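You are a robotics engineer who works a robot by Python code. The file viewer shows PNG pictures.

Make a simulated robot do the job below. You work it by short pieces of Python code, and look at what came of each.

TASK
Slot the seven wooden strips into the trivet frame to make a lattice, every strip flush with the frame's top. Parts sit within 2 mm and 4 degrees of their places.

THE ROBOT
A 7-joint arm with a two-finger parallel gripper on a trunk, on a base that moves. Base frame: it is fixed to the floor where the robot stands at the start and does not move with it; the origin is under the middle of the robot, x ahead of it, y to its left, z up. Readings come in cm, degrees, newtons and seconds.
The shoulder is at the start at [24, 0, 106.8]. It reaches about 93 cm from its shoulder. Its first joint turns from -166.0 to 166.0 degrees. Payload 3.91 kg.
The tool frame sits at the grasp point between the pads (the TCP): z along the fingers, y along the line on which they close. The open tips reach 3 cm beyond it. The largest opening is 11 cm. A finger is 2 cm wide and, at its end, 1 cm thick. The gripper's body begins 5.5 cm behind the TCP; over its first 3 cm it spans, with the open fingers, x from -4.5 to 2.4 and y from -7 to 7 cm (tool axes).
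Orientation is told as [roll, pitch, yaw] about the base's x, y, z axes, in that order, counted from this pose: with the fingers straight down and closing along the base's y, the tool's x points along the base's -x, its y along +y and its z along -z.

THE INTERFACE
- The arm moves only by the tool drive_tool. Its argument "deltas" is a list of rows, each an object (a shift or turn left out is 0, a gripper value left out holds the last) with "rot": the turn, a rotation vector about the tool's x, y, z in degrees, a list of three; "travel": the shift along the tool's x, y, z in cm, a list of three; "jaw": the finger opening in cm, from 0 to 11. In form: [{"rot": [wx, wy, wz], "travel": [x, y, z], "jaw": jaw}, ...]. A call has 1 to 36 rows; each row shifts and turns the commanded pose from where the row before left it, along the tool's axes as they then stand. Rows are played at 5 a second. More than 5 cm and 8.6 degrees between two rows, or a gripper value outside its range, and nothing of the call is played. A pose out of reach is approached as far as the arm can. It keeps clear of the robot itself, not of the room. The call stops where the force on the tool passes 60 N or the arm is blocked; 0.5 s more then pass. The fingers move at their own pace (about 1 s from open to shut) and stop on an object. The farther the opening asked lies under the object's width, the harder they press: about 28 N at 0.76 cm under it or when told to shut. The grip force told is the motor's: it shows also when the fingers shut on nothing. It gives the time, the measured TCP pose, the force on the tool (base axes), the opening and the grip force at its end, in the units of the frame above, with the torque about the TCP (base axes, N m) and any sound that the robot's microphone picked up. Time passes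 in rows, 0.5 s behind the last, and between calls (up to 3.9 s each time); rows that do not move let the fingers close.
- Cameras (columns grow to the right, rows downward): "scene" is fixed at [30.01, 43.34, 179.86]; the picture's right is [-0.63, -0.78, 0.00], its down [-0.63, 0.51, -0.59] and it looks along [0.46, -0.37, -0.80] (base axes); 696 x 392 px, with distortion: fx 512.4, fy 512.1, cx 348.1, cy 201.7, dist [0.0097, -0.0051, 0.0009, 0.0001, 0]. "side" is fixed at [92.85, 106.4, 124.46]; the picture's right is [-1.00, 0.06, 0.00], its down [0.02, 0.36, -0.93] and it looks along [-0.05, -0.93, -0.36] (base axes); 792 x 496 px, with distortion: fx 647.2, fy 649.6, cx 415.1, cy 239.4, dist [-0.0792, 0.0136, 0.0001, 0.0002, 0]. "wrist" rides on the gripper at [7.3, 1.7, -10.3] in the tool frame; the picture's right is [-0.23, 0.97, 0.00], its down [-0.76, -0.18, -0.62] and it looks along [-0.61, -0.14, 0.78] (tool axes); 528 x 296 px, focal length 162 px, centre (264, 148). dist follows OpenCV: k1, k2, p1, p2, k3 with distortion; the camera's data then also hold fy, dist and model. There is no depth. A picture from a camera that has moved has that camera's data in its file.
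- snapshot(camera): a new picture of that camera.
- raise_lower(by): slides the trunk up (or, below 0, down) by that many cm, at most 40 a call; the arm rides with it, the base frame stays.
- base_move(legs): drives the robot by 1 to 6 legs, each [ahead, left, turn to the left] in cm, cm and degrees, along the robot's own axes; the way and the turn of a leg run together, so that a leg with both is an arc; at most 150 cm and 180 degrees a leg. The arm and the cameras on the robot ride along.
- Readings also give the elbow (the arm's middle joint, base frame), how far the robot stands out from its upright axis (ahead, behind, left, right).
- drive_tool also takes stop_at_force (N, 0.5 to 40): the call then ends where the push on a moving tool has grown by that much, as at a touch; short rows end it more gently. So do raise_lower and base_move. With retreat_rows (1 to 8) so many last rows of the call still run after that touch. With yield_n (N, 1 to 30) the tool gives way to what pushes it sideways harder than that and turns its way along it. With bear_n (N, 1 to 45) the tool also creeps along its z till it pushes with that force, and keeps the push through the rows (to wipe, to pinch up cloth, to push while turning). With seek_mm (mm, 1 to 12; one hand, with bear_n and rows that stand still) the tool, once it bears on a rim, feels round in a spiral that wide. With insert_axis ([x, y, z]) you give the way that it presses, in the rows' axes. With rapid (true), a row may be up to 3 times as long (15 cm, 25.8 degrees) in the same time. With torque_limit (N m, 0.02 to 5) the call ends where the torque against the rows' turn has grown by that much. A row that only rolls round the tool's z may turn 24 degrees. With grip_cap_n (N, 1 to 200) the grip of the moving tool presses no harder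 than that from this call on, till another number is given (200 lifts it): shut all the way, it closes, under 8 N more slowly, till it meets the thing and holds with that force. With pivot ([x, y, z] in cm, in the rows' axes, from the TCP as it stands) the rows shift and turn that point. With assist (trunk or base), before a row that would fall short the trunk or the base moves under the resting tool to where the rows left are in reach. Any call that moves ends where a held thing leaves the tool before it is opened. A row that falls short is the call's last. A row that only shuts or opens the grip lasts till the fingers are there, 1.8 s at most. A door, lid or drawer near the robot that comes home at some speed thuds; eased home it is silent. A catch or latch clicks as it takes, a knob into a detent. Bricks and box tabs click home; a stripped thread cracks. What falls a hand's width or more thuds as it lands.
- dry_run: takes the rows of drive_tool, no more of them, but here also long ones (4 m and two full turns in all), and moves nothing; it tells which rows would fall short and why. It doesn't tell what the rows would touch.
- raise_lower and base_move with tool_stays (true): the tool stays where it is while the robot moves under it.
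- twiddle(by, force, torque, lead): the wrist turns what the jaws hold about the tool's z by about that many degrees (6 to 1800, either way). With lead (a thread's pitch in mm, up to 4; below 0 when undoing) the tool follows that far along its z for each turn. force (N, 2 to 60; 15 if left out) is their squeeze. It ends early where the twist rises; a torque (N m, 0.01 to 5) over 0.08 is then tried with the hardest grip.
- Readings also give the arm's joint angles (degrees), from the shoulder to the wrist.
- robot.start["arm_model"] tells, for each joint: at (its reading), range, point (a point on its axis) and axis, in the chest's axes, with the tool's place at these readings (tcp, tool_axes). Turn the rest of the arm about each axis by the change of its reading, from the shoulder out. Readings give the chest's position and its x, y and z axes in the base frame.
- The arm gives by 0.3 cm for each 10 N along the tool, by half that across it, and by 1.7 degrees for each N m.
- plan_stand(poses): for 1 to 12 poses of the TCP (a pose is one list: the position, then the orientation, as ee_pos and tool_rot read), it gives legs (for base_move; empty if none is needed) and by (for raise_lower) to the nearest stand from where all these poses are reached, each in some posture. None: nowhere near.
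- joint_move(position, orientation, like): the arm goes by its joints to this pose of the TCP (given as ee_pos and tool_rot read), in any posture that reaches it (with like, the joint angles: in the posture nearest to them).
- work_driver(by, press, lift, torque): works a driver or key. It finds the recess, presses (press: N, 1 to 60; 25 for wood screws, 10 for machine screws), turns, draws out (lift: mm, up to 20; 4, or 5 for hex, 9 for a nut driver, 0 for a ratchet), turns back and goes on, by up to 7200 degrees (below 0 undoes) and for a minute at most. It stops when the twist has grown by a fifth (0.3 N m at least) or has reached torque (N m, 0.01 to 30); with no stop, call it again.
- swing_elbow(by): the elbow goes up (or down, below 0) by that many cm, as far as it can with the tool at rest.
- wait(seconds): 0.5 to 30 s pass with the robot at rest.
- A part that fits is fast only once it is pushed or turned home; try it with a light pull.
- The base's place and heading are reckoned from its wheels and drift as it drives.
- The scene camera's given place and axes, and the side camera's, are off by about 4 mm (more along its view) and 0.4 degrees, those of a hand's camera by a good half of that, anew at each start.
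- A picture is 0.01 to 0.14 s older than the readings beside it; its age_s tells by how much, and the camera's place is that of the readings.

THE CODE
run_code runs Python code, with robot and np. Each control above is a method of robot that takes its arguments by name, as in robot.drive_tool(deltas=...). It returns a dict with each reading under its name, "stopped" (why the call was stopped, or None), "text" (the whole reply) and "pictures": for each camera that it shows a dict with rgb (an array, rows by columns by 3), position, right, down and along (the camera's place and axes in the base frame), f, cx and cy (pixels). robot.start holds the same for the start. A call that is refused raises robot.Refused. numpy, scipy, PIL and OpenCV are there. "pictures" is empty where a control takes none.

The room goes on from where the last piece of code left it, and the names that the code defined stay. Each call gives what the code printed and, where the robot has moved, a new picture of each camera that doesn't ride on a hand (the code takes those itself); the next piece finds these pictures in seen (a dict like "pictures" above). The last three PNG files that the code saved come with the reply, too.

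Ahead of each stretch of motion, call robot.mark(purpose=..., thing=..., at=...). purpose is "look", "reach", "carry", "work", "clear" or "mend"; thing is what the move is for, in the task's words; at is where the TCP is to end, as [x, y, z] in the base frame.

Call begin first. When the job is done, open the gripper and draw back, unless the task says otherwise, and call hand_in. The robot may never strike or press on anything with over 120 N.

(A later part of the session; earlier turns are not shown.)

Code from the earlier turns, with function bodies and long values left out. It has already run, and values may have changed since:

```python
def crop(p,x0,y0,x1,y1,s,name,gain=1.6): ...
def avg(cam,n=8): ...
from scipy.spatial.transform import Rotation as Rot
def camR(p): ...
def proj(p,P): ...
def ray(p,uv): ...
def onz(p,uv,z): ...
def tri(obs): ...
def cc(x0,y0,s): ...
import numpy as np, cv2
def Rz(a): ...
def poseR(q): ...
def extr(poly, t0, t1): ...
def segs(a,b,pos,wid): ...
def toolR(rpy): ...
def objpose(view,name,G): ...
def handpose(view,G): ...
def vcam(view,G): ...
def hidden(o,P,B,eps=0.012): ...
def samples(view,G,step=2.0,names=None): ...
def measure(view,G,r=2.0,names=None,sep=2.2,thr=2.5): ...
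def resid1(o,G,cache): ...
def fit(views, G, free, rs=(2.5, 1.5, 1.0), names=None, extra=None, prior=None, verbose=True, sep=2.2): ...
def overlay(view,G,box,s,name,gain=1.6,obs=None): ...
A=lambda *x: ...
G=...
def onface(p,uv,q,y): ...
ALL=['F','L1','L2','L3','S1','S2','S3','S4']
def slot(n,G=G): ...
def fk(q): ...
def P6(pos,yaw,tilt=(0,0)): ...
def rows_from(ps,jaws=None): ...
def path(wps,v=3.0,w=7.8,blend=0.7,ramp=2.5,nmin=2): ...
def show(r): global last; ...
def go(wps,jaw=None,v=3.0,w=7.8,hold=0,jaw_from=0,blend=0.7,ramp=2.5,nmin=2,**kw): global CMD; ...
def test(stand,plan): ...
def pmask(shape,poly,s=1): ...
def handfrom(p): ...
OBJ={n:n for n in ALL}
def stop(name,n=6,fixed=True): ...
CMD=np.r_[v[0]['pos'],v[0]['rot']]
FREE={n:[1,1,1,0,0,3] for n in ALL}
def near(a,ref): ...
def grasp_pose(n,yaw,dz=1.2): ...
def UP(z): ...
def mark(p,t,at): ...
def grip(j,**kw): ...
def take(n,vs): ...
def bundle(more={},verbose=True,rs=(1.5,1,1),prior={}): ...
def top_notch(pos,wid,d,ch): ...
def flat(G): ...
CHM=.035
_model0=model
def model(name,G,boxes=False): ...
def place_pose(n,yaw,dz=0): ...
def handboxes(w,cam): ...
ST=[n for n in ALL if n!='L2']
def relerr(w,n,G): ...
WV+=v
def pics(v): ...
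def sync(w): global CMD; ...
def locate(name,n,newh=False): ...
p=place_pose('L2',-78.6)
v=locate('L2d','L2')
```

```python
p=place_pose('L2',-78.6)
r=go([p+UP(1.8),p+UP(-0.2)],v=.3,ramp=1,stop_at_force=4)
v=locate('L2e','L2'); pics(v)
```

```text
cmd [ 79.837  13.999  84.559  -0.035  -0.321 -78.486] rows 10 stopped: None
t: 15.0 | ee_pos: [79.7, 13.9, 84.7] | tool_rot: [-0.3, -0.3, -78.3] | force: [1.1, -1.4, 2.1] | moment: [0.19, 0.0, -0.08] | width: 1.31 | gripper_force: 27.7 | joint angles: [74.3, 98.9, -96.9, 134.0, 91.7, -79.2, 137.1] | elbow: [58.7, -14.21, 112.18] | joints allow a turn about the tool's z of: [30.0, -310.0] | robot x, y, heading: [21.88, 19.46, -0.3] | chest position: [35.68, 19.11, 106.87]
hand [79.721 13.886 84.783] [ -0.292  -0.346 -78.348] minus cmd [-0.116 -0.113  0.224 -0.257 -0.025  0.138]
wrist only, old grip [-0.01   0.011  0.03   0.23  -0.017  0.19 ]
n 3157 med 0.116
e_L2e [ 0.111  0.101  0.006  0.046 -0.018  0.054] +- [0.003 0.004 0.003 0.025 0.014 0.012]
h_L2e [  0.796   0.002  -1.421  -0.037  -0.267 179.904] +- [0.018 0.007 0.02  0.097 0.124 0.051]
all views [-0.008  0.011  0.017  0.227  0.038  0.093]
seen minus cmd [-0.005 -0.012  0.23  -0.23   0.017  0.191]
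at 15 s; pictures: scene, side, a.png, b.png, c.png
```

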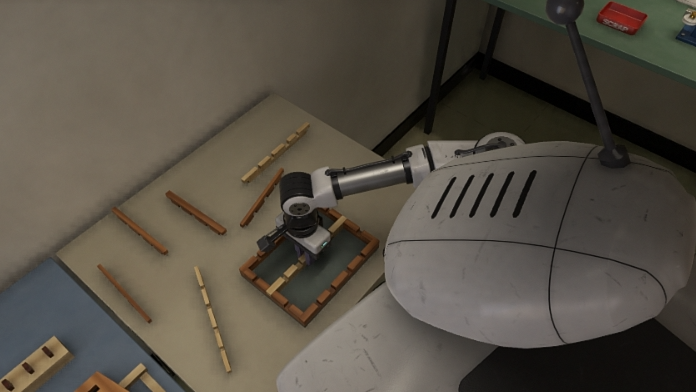

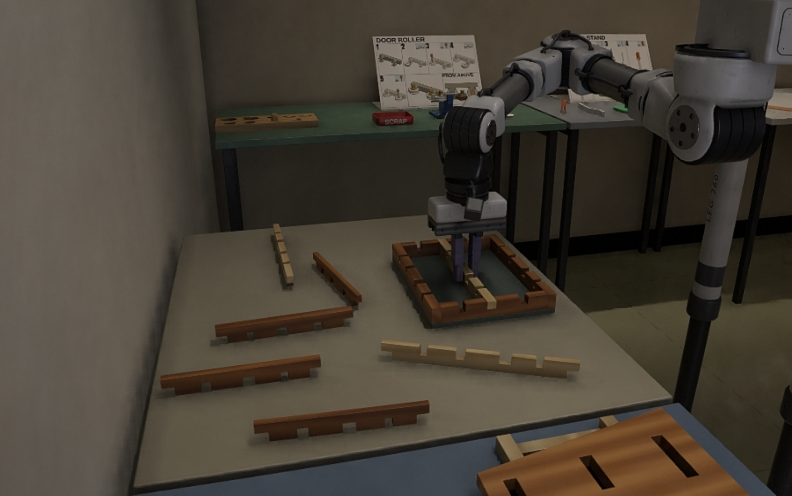

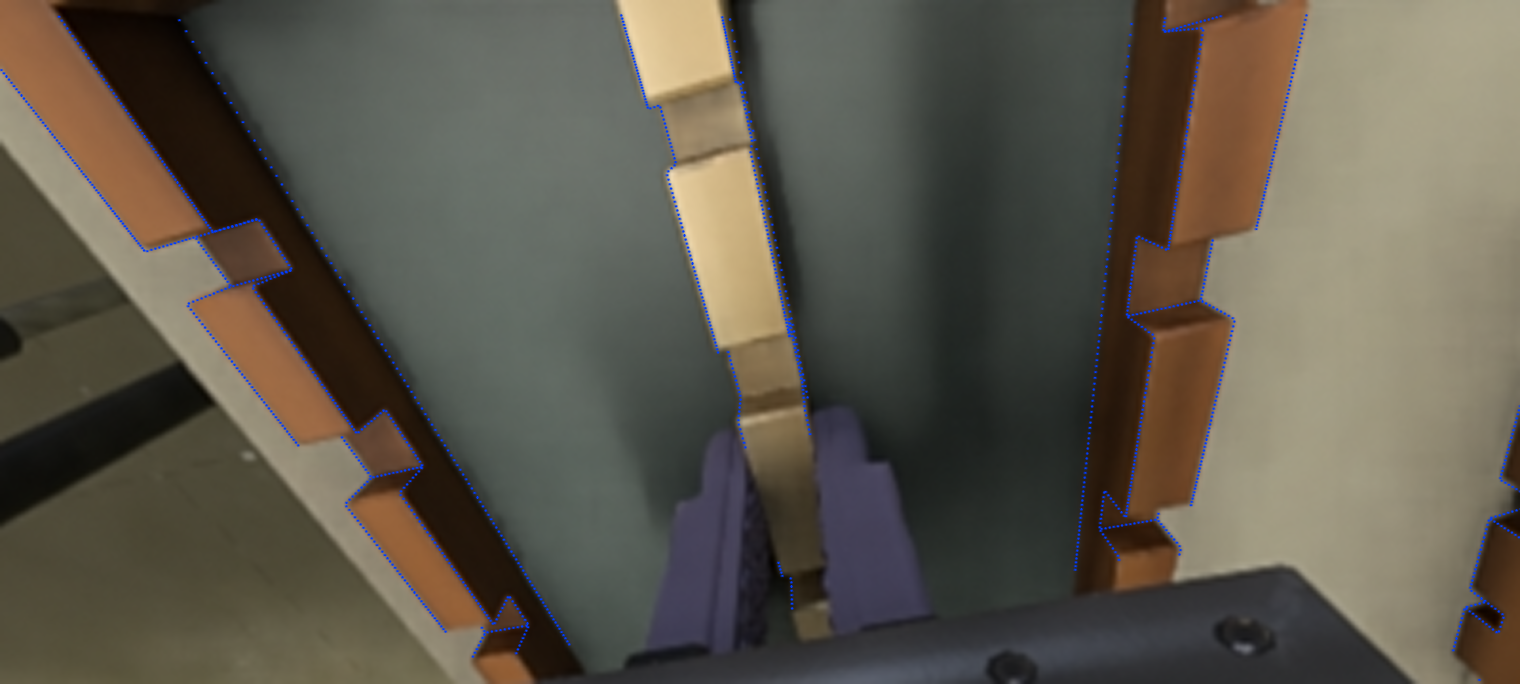

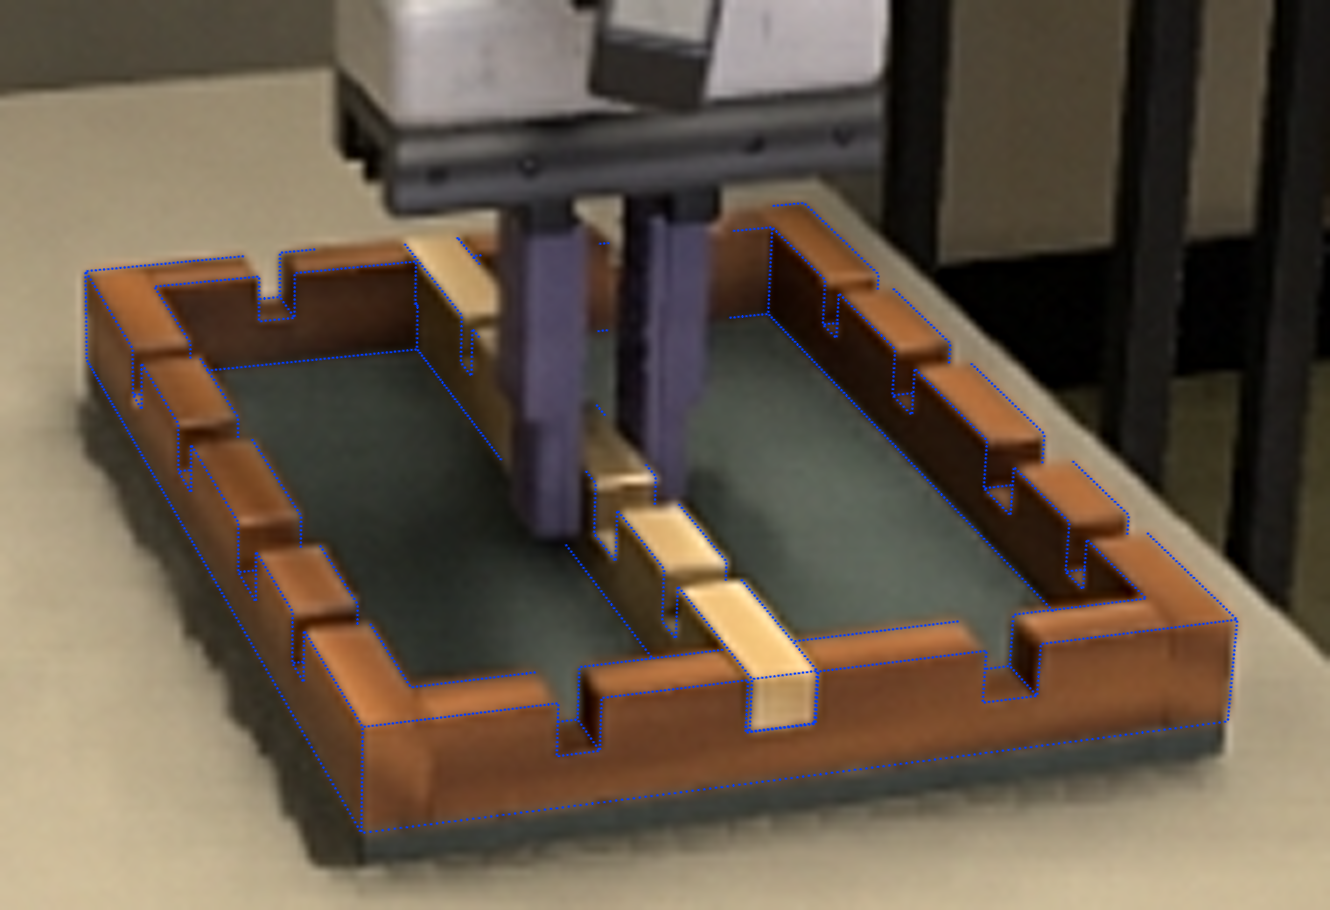

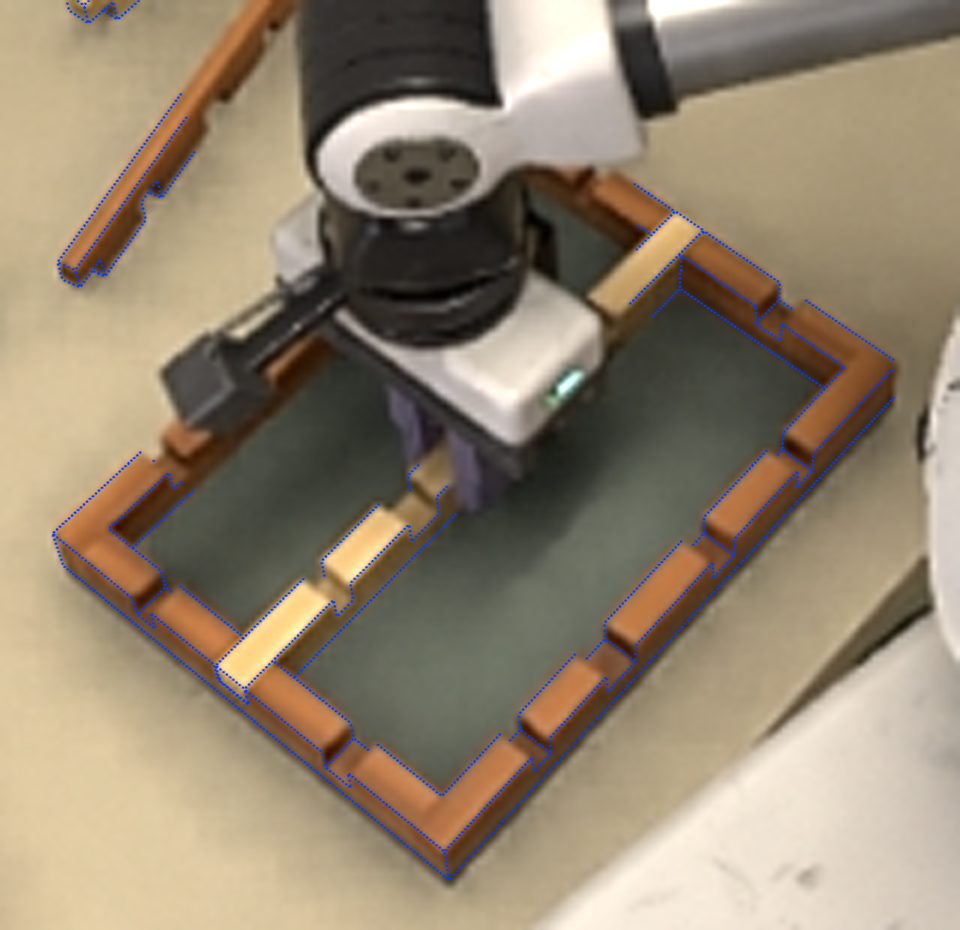

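```python
mark('work','thick long wooden strip',CMD)
r=go([CMD+UP(-.25)],v=.15,ramp=1,stop_at_force=10)
v=locate('L2f','L2')
```

```text
cmd [ 79.831  13.987  84.539  -0.265  -0.304 -78.294] rows 3 stopped: None
t: 15.8 | ee_pos: [79.7, 13.9, 84.69] | tool_rot: [-0.2, -0.3, -78.3] | force: [-0.4, -1.0, 11.2] | moment: [0.15, 0.01, -0.01] | width: 1.31 | gripper_force: 28.5 | joint angles: [74.3, 98.8, -97.0, 134.0, 91.6, -79.2, 137.1] | elbow: [58.62, -14.41, 112.02] | joints allow a turn about the tool's z of: [30.0, -310.0] | robot x, y, heading: [21.88, 19.45, -0.3] | chest position: [35.64, 19.11, 106.88]
hand [79.72 13.88 84.77] [ -0.238  -0.335 -78.344] minus cmd [-0.111 -0.108  0.231  0.027 -0.031 -0.05 ]
wrist only, old grip [-0.007  0.011  0.011  0.159  0.065  0.107]
n 3160 med 0.118
e_L2f [ 0.11   0.109  0.012  0.009 -0.037  0.064] +- [0.003 0.004 0.003 0.025 0.014 0.012]
h_L2f [  0.802  -0.001  -1.423  -0.04   -0.321 179.869] +- [0.019 0.007 0.021 0.097 0.132 0.052]
all views [-0.013  0.014  0.008  0.158  0.013  0.073]
seen minus cmd [-0.001  0.002  0.243  0.066 -0.029  0.014]
at 16 s; pictures: scene, side
```

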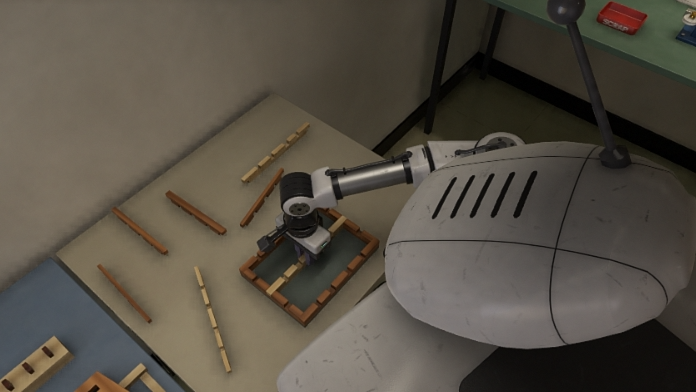

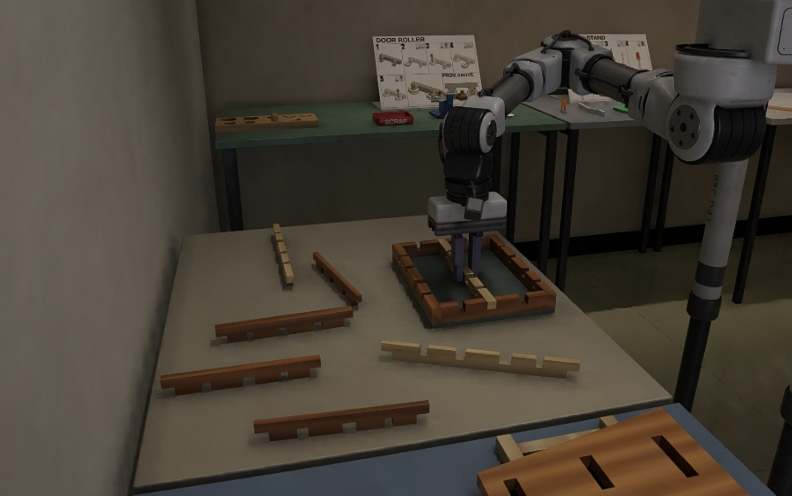

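```python
NAME={'L2':'thick long wooden strip','L3':'medium long wooden strip','L1':'thin long wooden strip','S4':'first thin short wooden strip','S1':'second thin short wooden strip','S3':'thick short wooden strip','S2':'medium short wooden strip'}
def release(n,w,jaw,lift=3.6):
    global CMD
    R,t=objpose(w,n,G); G['p_'+n]=np.r_[t,Rot.from_matrix(R).as_euler('xyz',degrees=True)]; OBJ[n]='p_'+n
    CMD=CMD+UP(-0.033*max(0,last['force'][2]))
    ps=path([CMD,CMD+UP(lift)],v=2,ramp=1.5); mark('clear',NAME[n],ps[-1])
    r=robot.drive_tool(deltas=[dict(jaw=jaw)]+rows_from(ps)); CMD=ps[-1].copy(); print('stopped',r['stopped']); show(r); return r
def pick(n,yaw,jaw=3.2,h=5.5):
    g=grasp_pose(n,yaw,1.35); mark('reach',NAME[n],g)
    d=g-CMD; a=CMD+0.12*d; a[2]=CMD[2]+2
    ps=path([CMD,a,g+UP(h),g]); t=robot.dry_run(deltas=rows_from(ps))['text']; print(t)
    assert t.startswith('every')
    r=go([a,g+UP(h),g],jaw=jaw,ramp=3)
    assert r['stopped'] is None and np.linalg.norm(r['force'])<3
    vs=locate(n+'a',None)
    Rt,tt=handpose(vs[0],G); print('strip in hand frame',(G[n][:3]-tt)@Rt); return vs
release('L2',v[0],2.8)
v=pick('L3',-76.6)
overlay(v[0],G,(60,0,460,180),3.8,'a.png',1.2)
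```

```text
stopped None
t: 18.1 | ee_pos: [79.74, 14.05, 87.84] | tool_rot: [-0.3, -0.3, -78.3] | force: [-0.1, 0.0, -0.5] | moment: [0.0, 0.03, 0.01] | width: 2.82 | gripper_force: 0.1 | joint angles: [75.1, 100.6, -91.8, 134.1, 96.5, -81.8, 136.3] | elbow: [58.11, -14.27, 113.19] | joints allow a turn about the tool's z of: [30.0, -310.0] | robot x, y, heading: [21.88, 19.46, -0.3] | chest position: [35.7, 19.12, 106.86]
every row is in reach
cmd [110.32    0.619  83.712   0.      0.    -76.575] rows 17 stopped: None
t: 21.9 | ee_pos: [110.15, 0.62, 83.54] | tool_rot: [0.1, 0.0, -76.8] | force: [-0.3, -0.5, 0.3] | moment: [0.02, 0.01, 0.02] | width: 3.23 | gripper_force: 0.0 | joint angles: [43.2, 90.9, -97.3, 55.1, 94.8, -84.5, 88.3] | elbow: [74.19, -3.08, 106.94] | joints allow a turn about the tool's z of: [80.0, -260.0] | robot x, y, heading: [21.88, 19.46, -0.3] | chest position: [35.72, 19.07, 107.01]
hand [110.033   0.574  83.625] [  0.051  -0.131 -76.827] minus cmd [-0.287 -0.045 -0.087  0.051 -0.131 -0.252]
seen minus cmd [-0.152 -0.042 -0.122  0.015 -0.11  -0.347]
strip in hand frame [-0.509  0.154 -1.227]
at 22 s; pictures: scene, side, a.png
```

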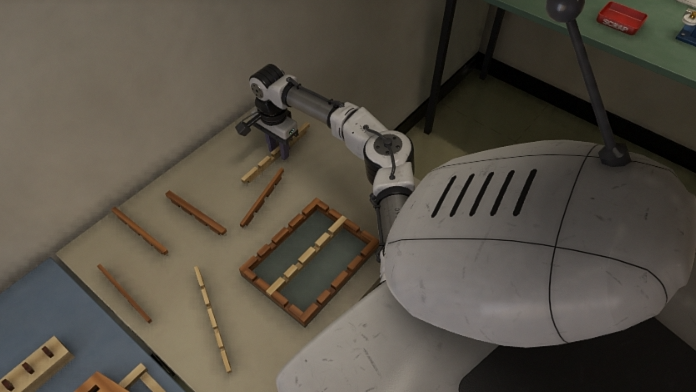

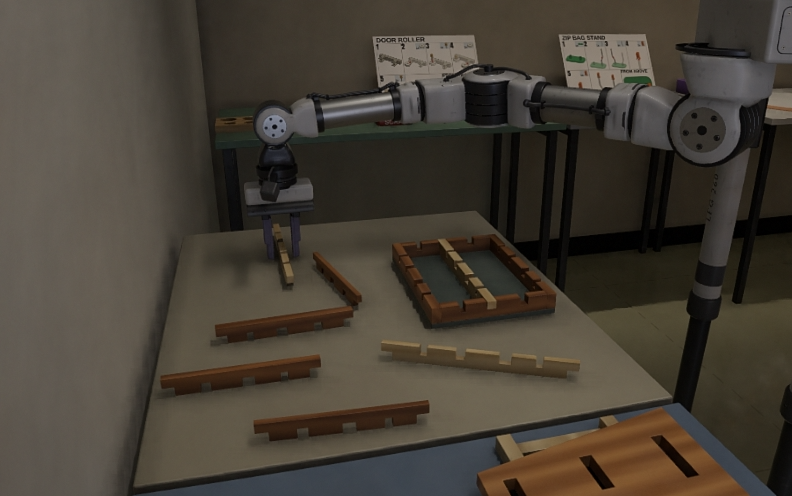

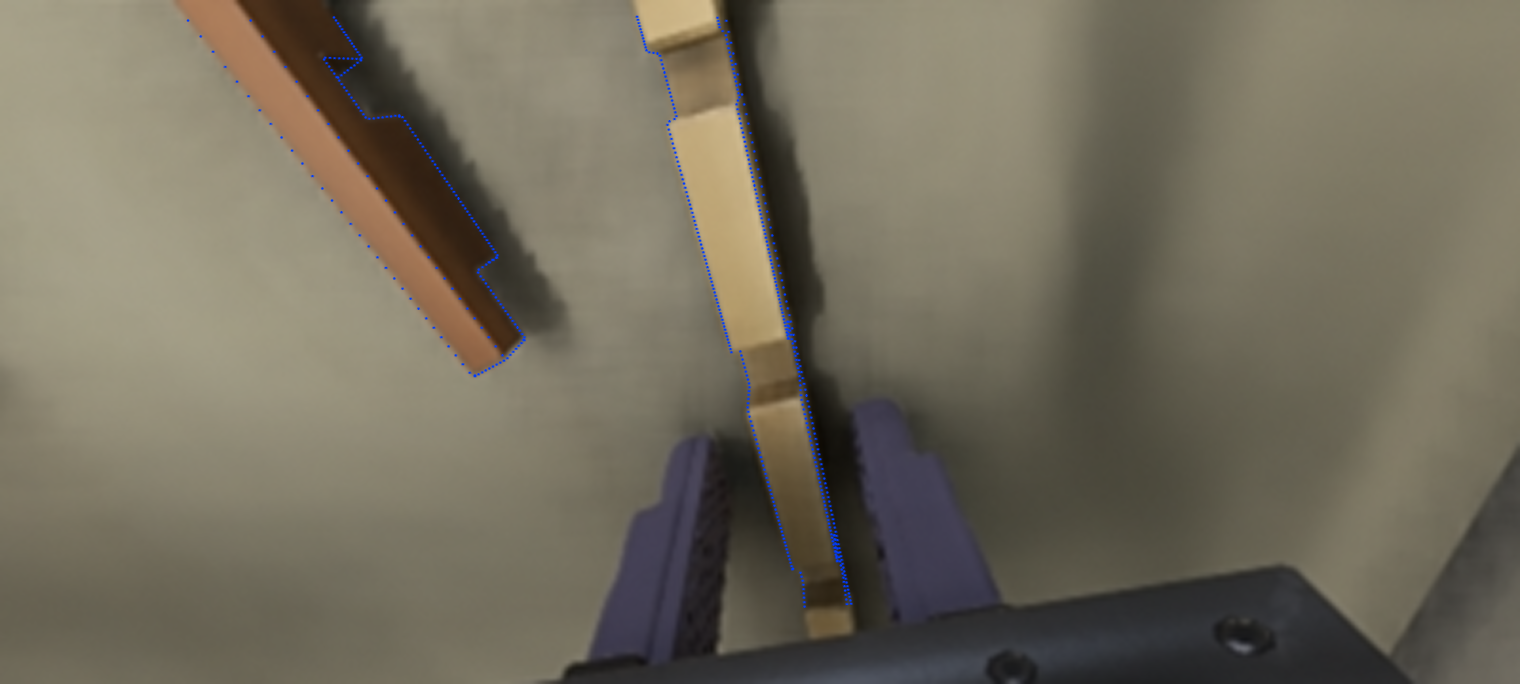

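```python
def grab(n,v0):
    grip(0)
    take(n,[dict(v0[0])])
    vs=stop(n+'b'); k='h_'+n; e='e_'+n+'b'
    Rt,tt=handpose(v0[0],G); R1,t1=handpose(vs[0],G); G[e]=np.r_[tt-t1,Rot.from_matrix(Rt@R1.T).as_rotvec(degrees=True)]
    def ex(G):
        R,t=objpose(vs[0],n,G); return np.array([(t[2]-G[n][2])/.015,R[2,0]/.001])
    fit(vs,G,{e:[.03,.03,.03,.05,.05,.05],k:[.05,.02,.05,.1,.3,.1]},rs=(1.5,1,1),sep=1.8,extra=ex,prior={e:G[e].copy()})
    sync(vs[0]); return vs
def carry(n,yaw,h=2.8,lift=7):
    p=place_pose(n,yaw); mark('carry',NAME[n],p); d=p-CMD
    a=CMD+UP(lift); a[5]+=np.clip(d[5]*.05,-5,5); b=p+UP(6); b[5]-=np.clip(d[5]*.05,-5,5)
    wps=[a,b,p+UP(h)]
    t=robot.dry_run(deltas=rows_from(path([CMD]+wps,w=8.2)))['text']; print(t); assert t.startswith('every')
    r=go(wps,w=8.2); assert r['stopped'] is None
    return locate(n+'c',n)
v=grab('L3',v)
assert 0.9<last['width']<1.15
v=carry('L3',101.5); pics(v)
```

```text
t: 22.9 | ee_pos: [110.15, 0.63, 83.55] | tool_rot: [0.1, 0.0, -76.8] | force: [-0.1, 0.3, 0.4] | mean force: [0.16, 0.1, -0.15] | moment: [0.04, -0.04, 0.01] | width: 1.02 | gripper_force: 27.8 | joint angles: [43.2, 90.9, -97.2, 55.1, 94.8, -84.5, 88.3] | elbow: [74.24, -2.99, 107.05] | joints allow a turn about the tool's z of: [80.0, -260.0] | robot x, y, heading: [21.88, 19.46, -0.3] | chest position: [35.72, 19.08, 107.01]
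in hand [-0.509  0.    -1.227  0.     0.11   0.   ]
hand [110.026   0.584  83.635] [  0.058  -0.133 -76.811] minus cmd [-0.142  0.007  0.045  0.043 -0.023  0.111]
n 2663 med 0.117
e_L3b [ 0.152 -0.017 -0.041  0.012  0.046 -0.126] +- [0.01  0.012 0.017 0.048 0.046 0.036]
h_L3 [-0.505 -0.002 -1.232  0.066  0.105  0.123] +- [0.017 0.006 0.021 0.09  0.07  0.063]
every row is in reach
cmd [ 74.991  12.702  87.388  -0.065  -0.105 101.392] rows 27 stopped: None
t: 28.6 | ee_pos: [75.0, 12.56, 87.33] | tool_rot: [0.1, -0.2, 101.7] | force: [-0.2, -0.1, -0.3] | moment: [0.01, 0.0, 0.04] | width: 1.02 | gripper_force: 27.9 | joint angles: [83.7, 91.4, -88.7, 142.1, 92.0, -89.7, -43.4] | elbow: [53.01, -16.18, 107.75] | joints allow a turn about the tool's z of: [210.0, -120.0] | robot x, y, heading: [21.88, 19.46, -0.3] | chest position: [35.49, 19.09, 106.94]
hand [74.977 12.427 87.497] [ -0.009  -0.364 101.745] minus cmd [-0.014 -0.275  0.109  0.056 -0.259  0.353]
wrist only, old grip [-0.245  0.053  2.844  0.13  -0.175  0.309]
n 3454 med 0.133
e_L3c [ 0.012  0.025 -0.066 -0.103  0.048 -0.048] +- [0.003 0.008 0.007 0.025 0.021 0.015]
h_L3c [-0.504  0.002 -1.267  0.104  0.148  0.143] +- [0.016 0.005 0.015 0.09  0.099 0.04 ]
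all views [-0.239  0.057  2.806  0.163 -0.125  0.325]
seen minus cmd [-0.003 -0.25   0.043  0.124 -0.168  0.304]
at 29 s; pictures: scene, side, a.png, b.png, c.png
```

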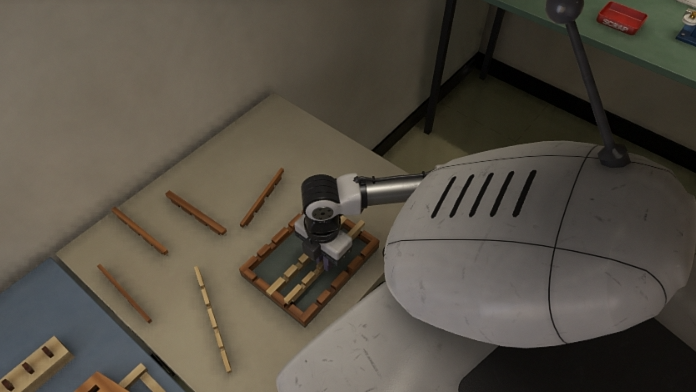

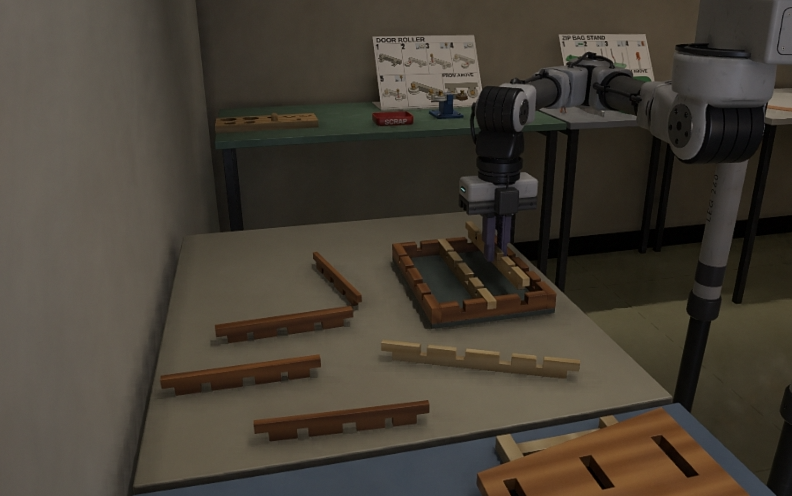

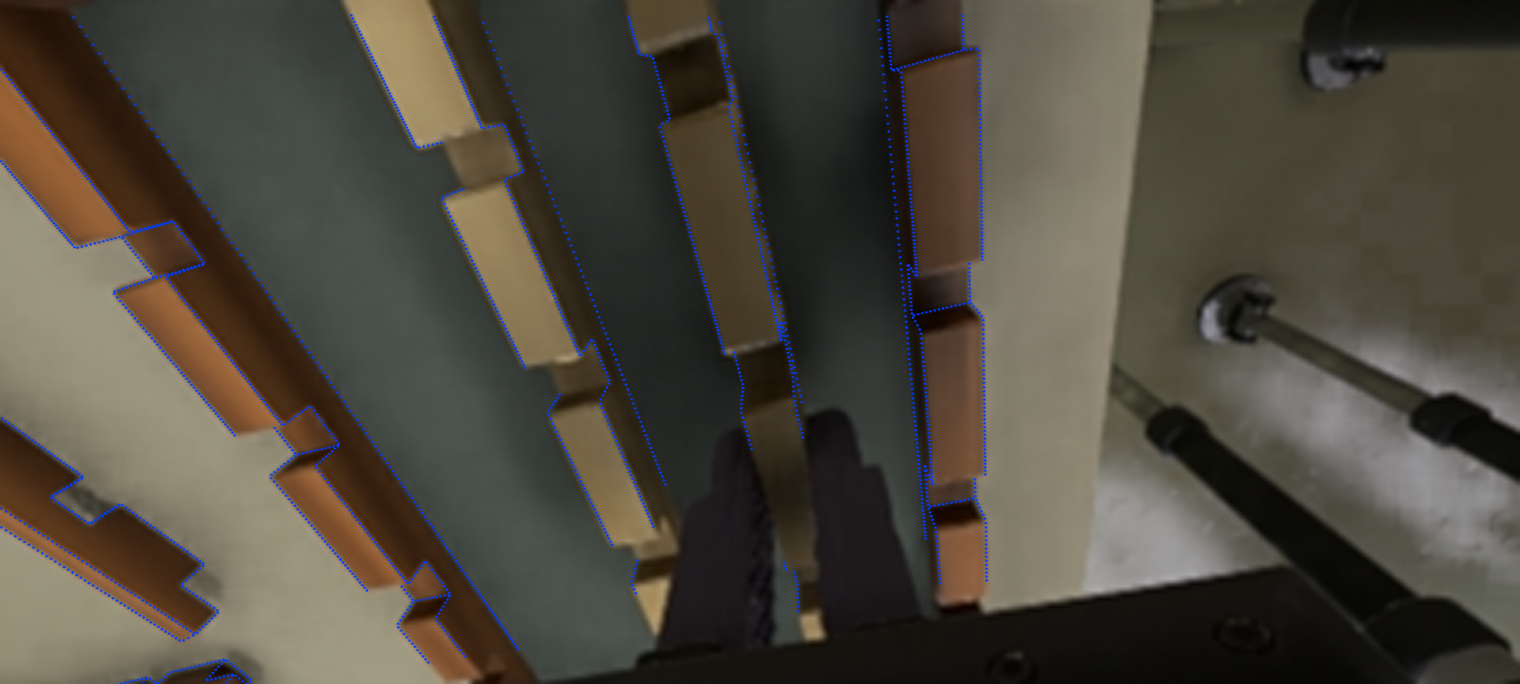

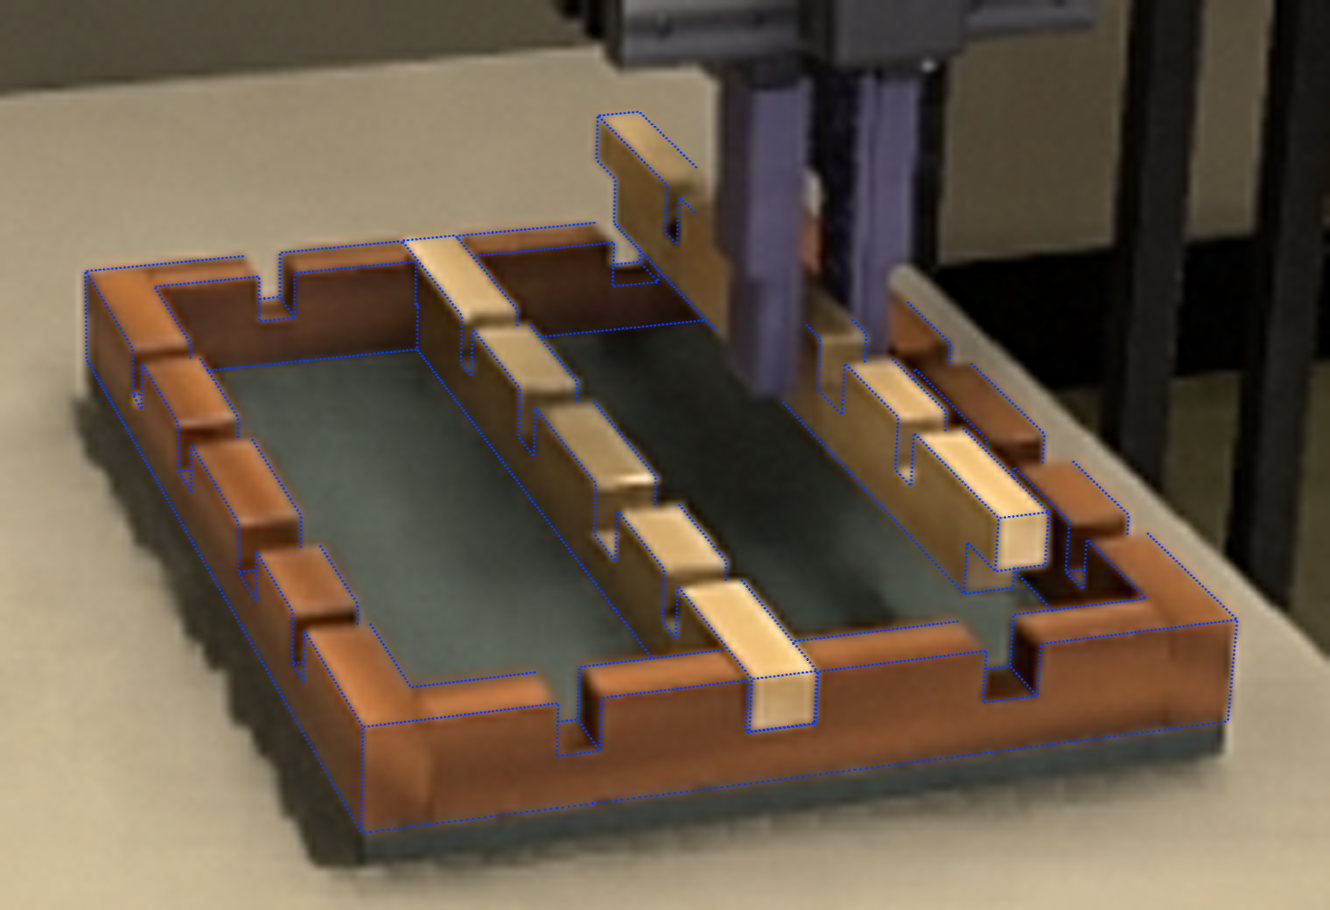

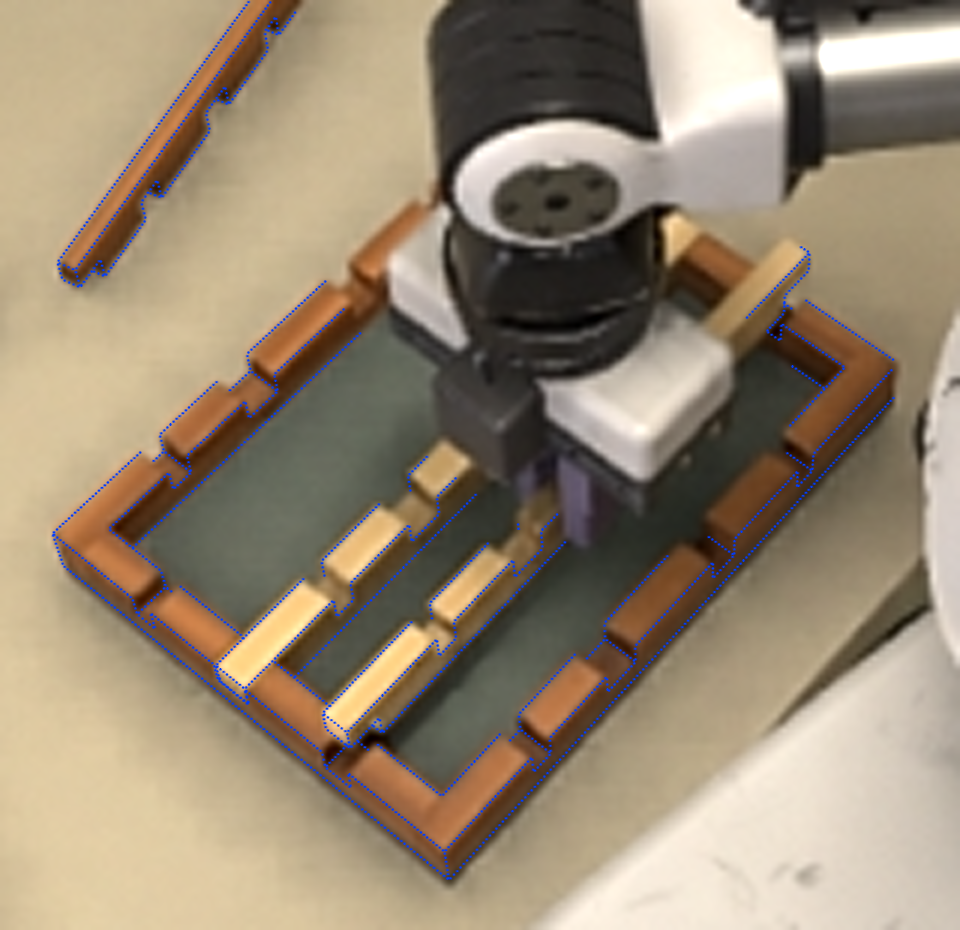

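```python
def aligned(e,n):
    L=12 if n[0]=='L' else 9
    return abs(e[0])<.04 and abs(e[1])+abs(np.radians(e[5]))*L<.08
def insert(n,yaw,tag='e'):
    p=place_pose(n,yaw); h=CMD[2]-p[2]
    r=go([p+UP(h-.25),p+UP(-0.35)],v=.33,ramp=1,blend=.2,stop_at_force=6)
    return locate(n+tag,n)
def fine(n,yaw,h=2.55,tag='d'):
    go([place_pose(n,yaw)+UP(h)],v=1,ramp=1); return locate(n+tag,n)
v=fine('L3',101.5)
if aligned(relerr(v[0],'L3',G),'L3'): v=insert('L3',101.5)
pics(v)
```

```text
cmd [ 74.996  12.701  87.173  -0.104  -0.149 101.372] rows 2 stopped: None
t: 29.3 | ee_pos: [74.83, 12.73, 87.03] | tool_rot: [0.1, -0.2, 101.6] | force: [0.5, 0.2, -0.5] | moment: [0.0, -0.01, 0.0] | width: 1.02 | gripper_force: 28.1 | joint angles: [83.3, 91.2, -89.2, 142.2, 91.5, -89.5, -42.9] | elbow: [53.08, -16.46, 107.6] | joints allow a turn about the tool's z of: [210.0, -130.0] | robot x, y, heading: [21.88, 19.46, -0.3] | chest position: [35.49, 19.09, 106.94]
hand [74.902 12.726 87.084] [  0.097  -0.208 101.609] minus cmd [-0.094  0.025 -0.09   0.201 -0.059  0.237]
wrist only, old grip [-0.044  0.015  2.522  0.185 -0.084  0.167]
n 3483 med 0.133
e_L3d [ 0.091 -0.07   0.06   0.022 -0.014 -0.071] +- [0.003 0.007 0.007 0.024 0.021 0.015]
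h_L3d [-0.506  0.006 -1.257  0.135  0.091  0.171] +- [0.015 0.004 0.014 0.088 0.093 0.039]
all views [-0.044  0.019  2.529  0.213 -0.135  0.194]
seen minus cmd [-0.003 -0.045 -0.029  0.182 -0.078  0.166]
at 29 s; pictures: scene, side, a.png, b.png, c.png
```

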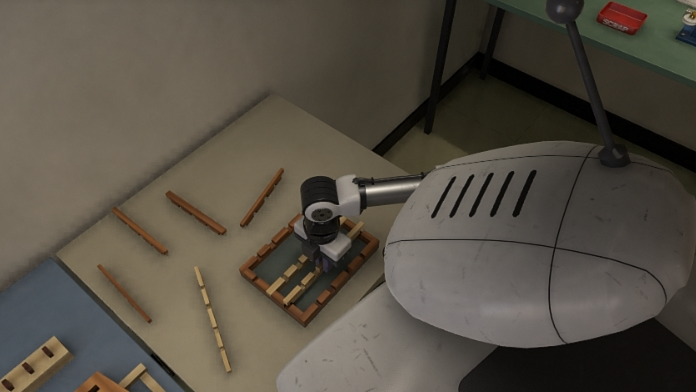

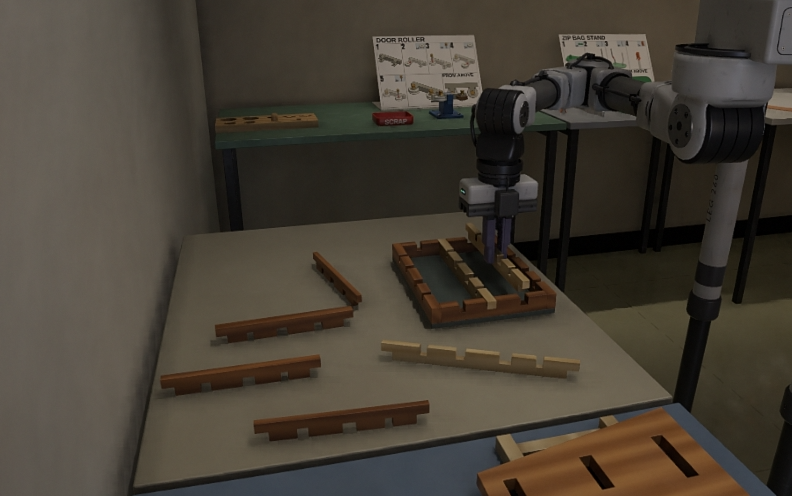

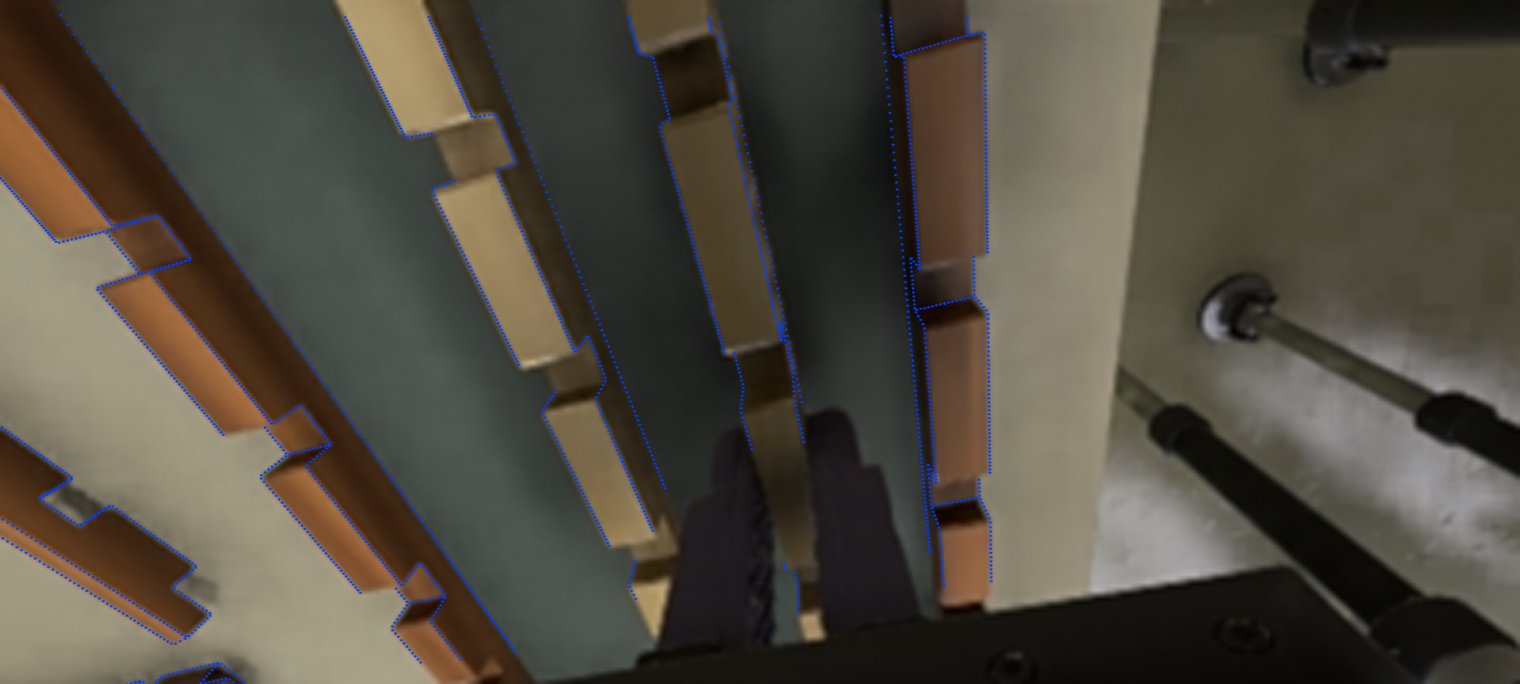

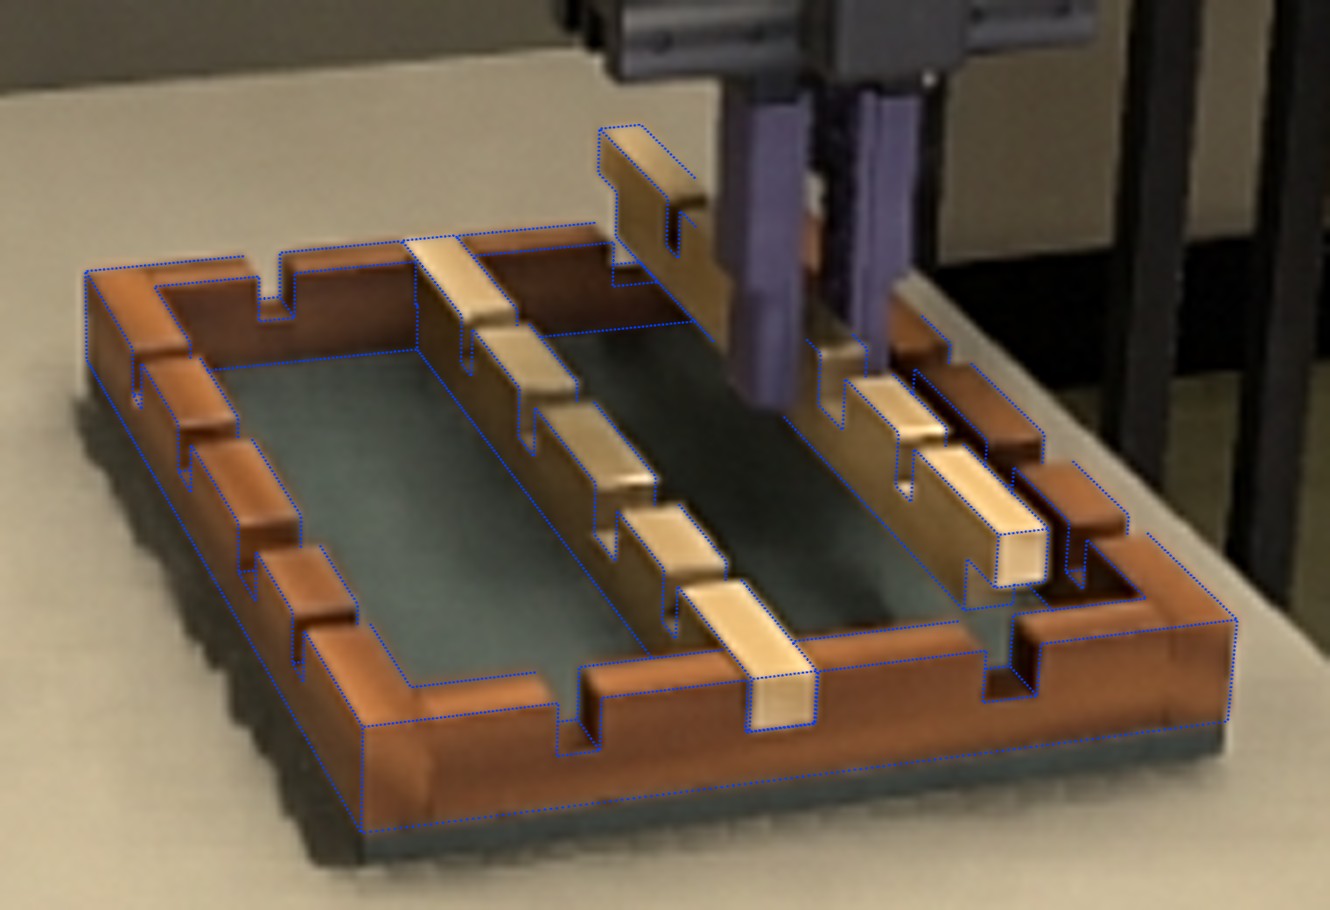

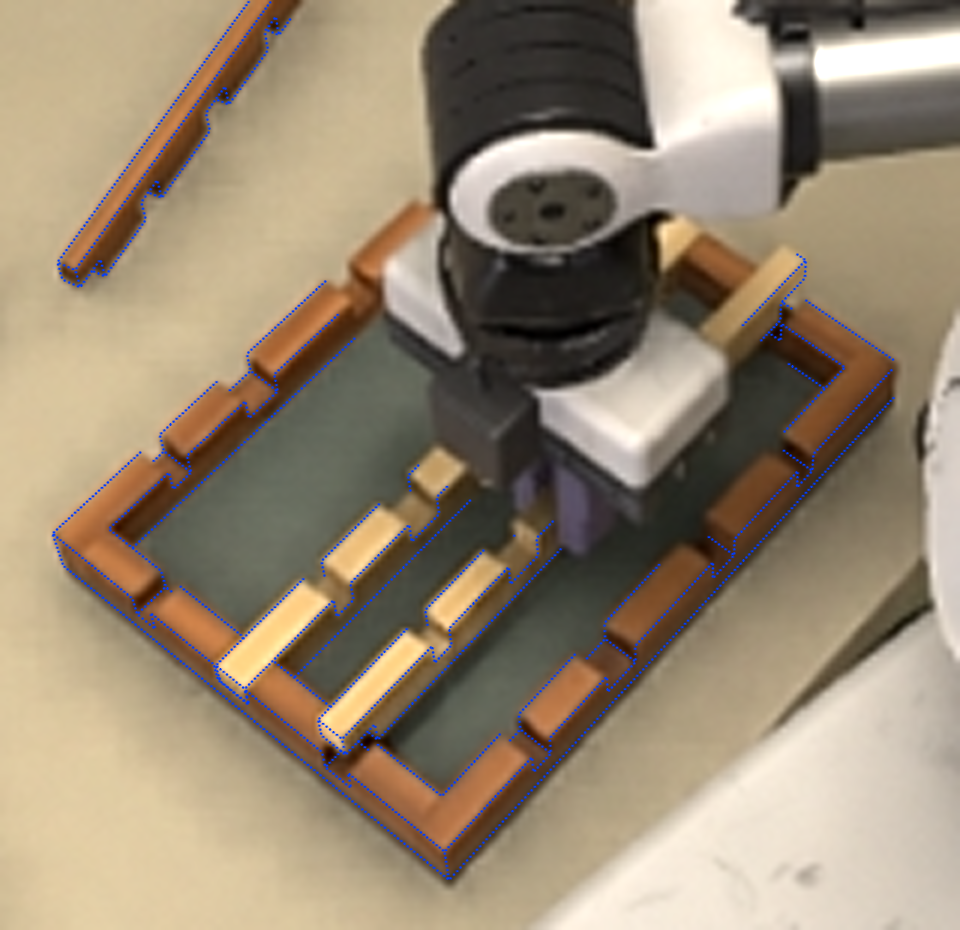

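```python
def insert(n,yaw,tag='e',F=6):
    global CMD
    p=place_pose(n,yaw); h=CMD[2]-p[2]
    zs=np.r_[h-.08,np.linspace(h-.25,-.35,int(np.ceil((h+.1)/.33))+1)]
    ps=[CMD]+[p+UP(z) for z in zs]
    r=robot.drive_tool(deltas=rows_from(ps),stop_at_force=F); CMD=ps[-1].copy(); print('stopped:',r['stopped']); show(r)
    return locate(n+tag,n)
v=insert('L3',101.5); pics(v)
```

```text
stopped: stopped in row 9: the force on the tool changed by as much as was asked; the commanded pose now lies on the row's line, as far along as the tool got
t: 31.7 | ee_pos: [74.99, 12.83, 85.17] | tool_rot: [-0.3, -0.2, 101.3] | force: [-1.5, -0.5, -0.1] | moment: [-0.03, 0.02, 0.03] | width: 1.02 | gripper_force: 28.2 | joint angles: [83.4, 89.7, -92.6, 142.3, 87.7, -88.3, -42.5] | elbow: [53.27, -16.47, 106.44] | joints allow a turn about the tool's z of: [210.0, -130.0] | robot x, y, heading: [21.88, 19.46, -0.3] | chest position: [35.49, 19.09, 106.93] | stopped in row 9: the force on the tool changed by as much as was asked; the commanded pose now lies on the row's line, as far along as the tool got
hand [74.978 12.696 85.109] [ -0.306  -0.307 101.165] minus cmd [-0.021 -0.009  0.845 -0.172 -0.215 -0.179]
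wrist only, old grip [-0.001 -0.022  0.598 -0.132 -0.136 -0.135]
n 3480 med 0.139
e_L3e [ 0.042  0.008  0.108 -0.076  0.033  0.047] +- [0.002 0.005 0.006 0.022 0.02  0.013]
h_L3e [-0.574  0.011 -1.209  0.098 -1.394  0.097] +- [0.015 0.005 0.023 0.093 0.194 0.048]
all views [-0.07  -0.017  0.65  -0.161 -1.633 -0.2  ]
seen minus cmd [ 0.021 -0.001  0.953 -0.124 -0.147 -0.132]
at 32 s; pictures: scene, side, a.png, b.png, c.png
```

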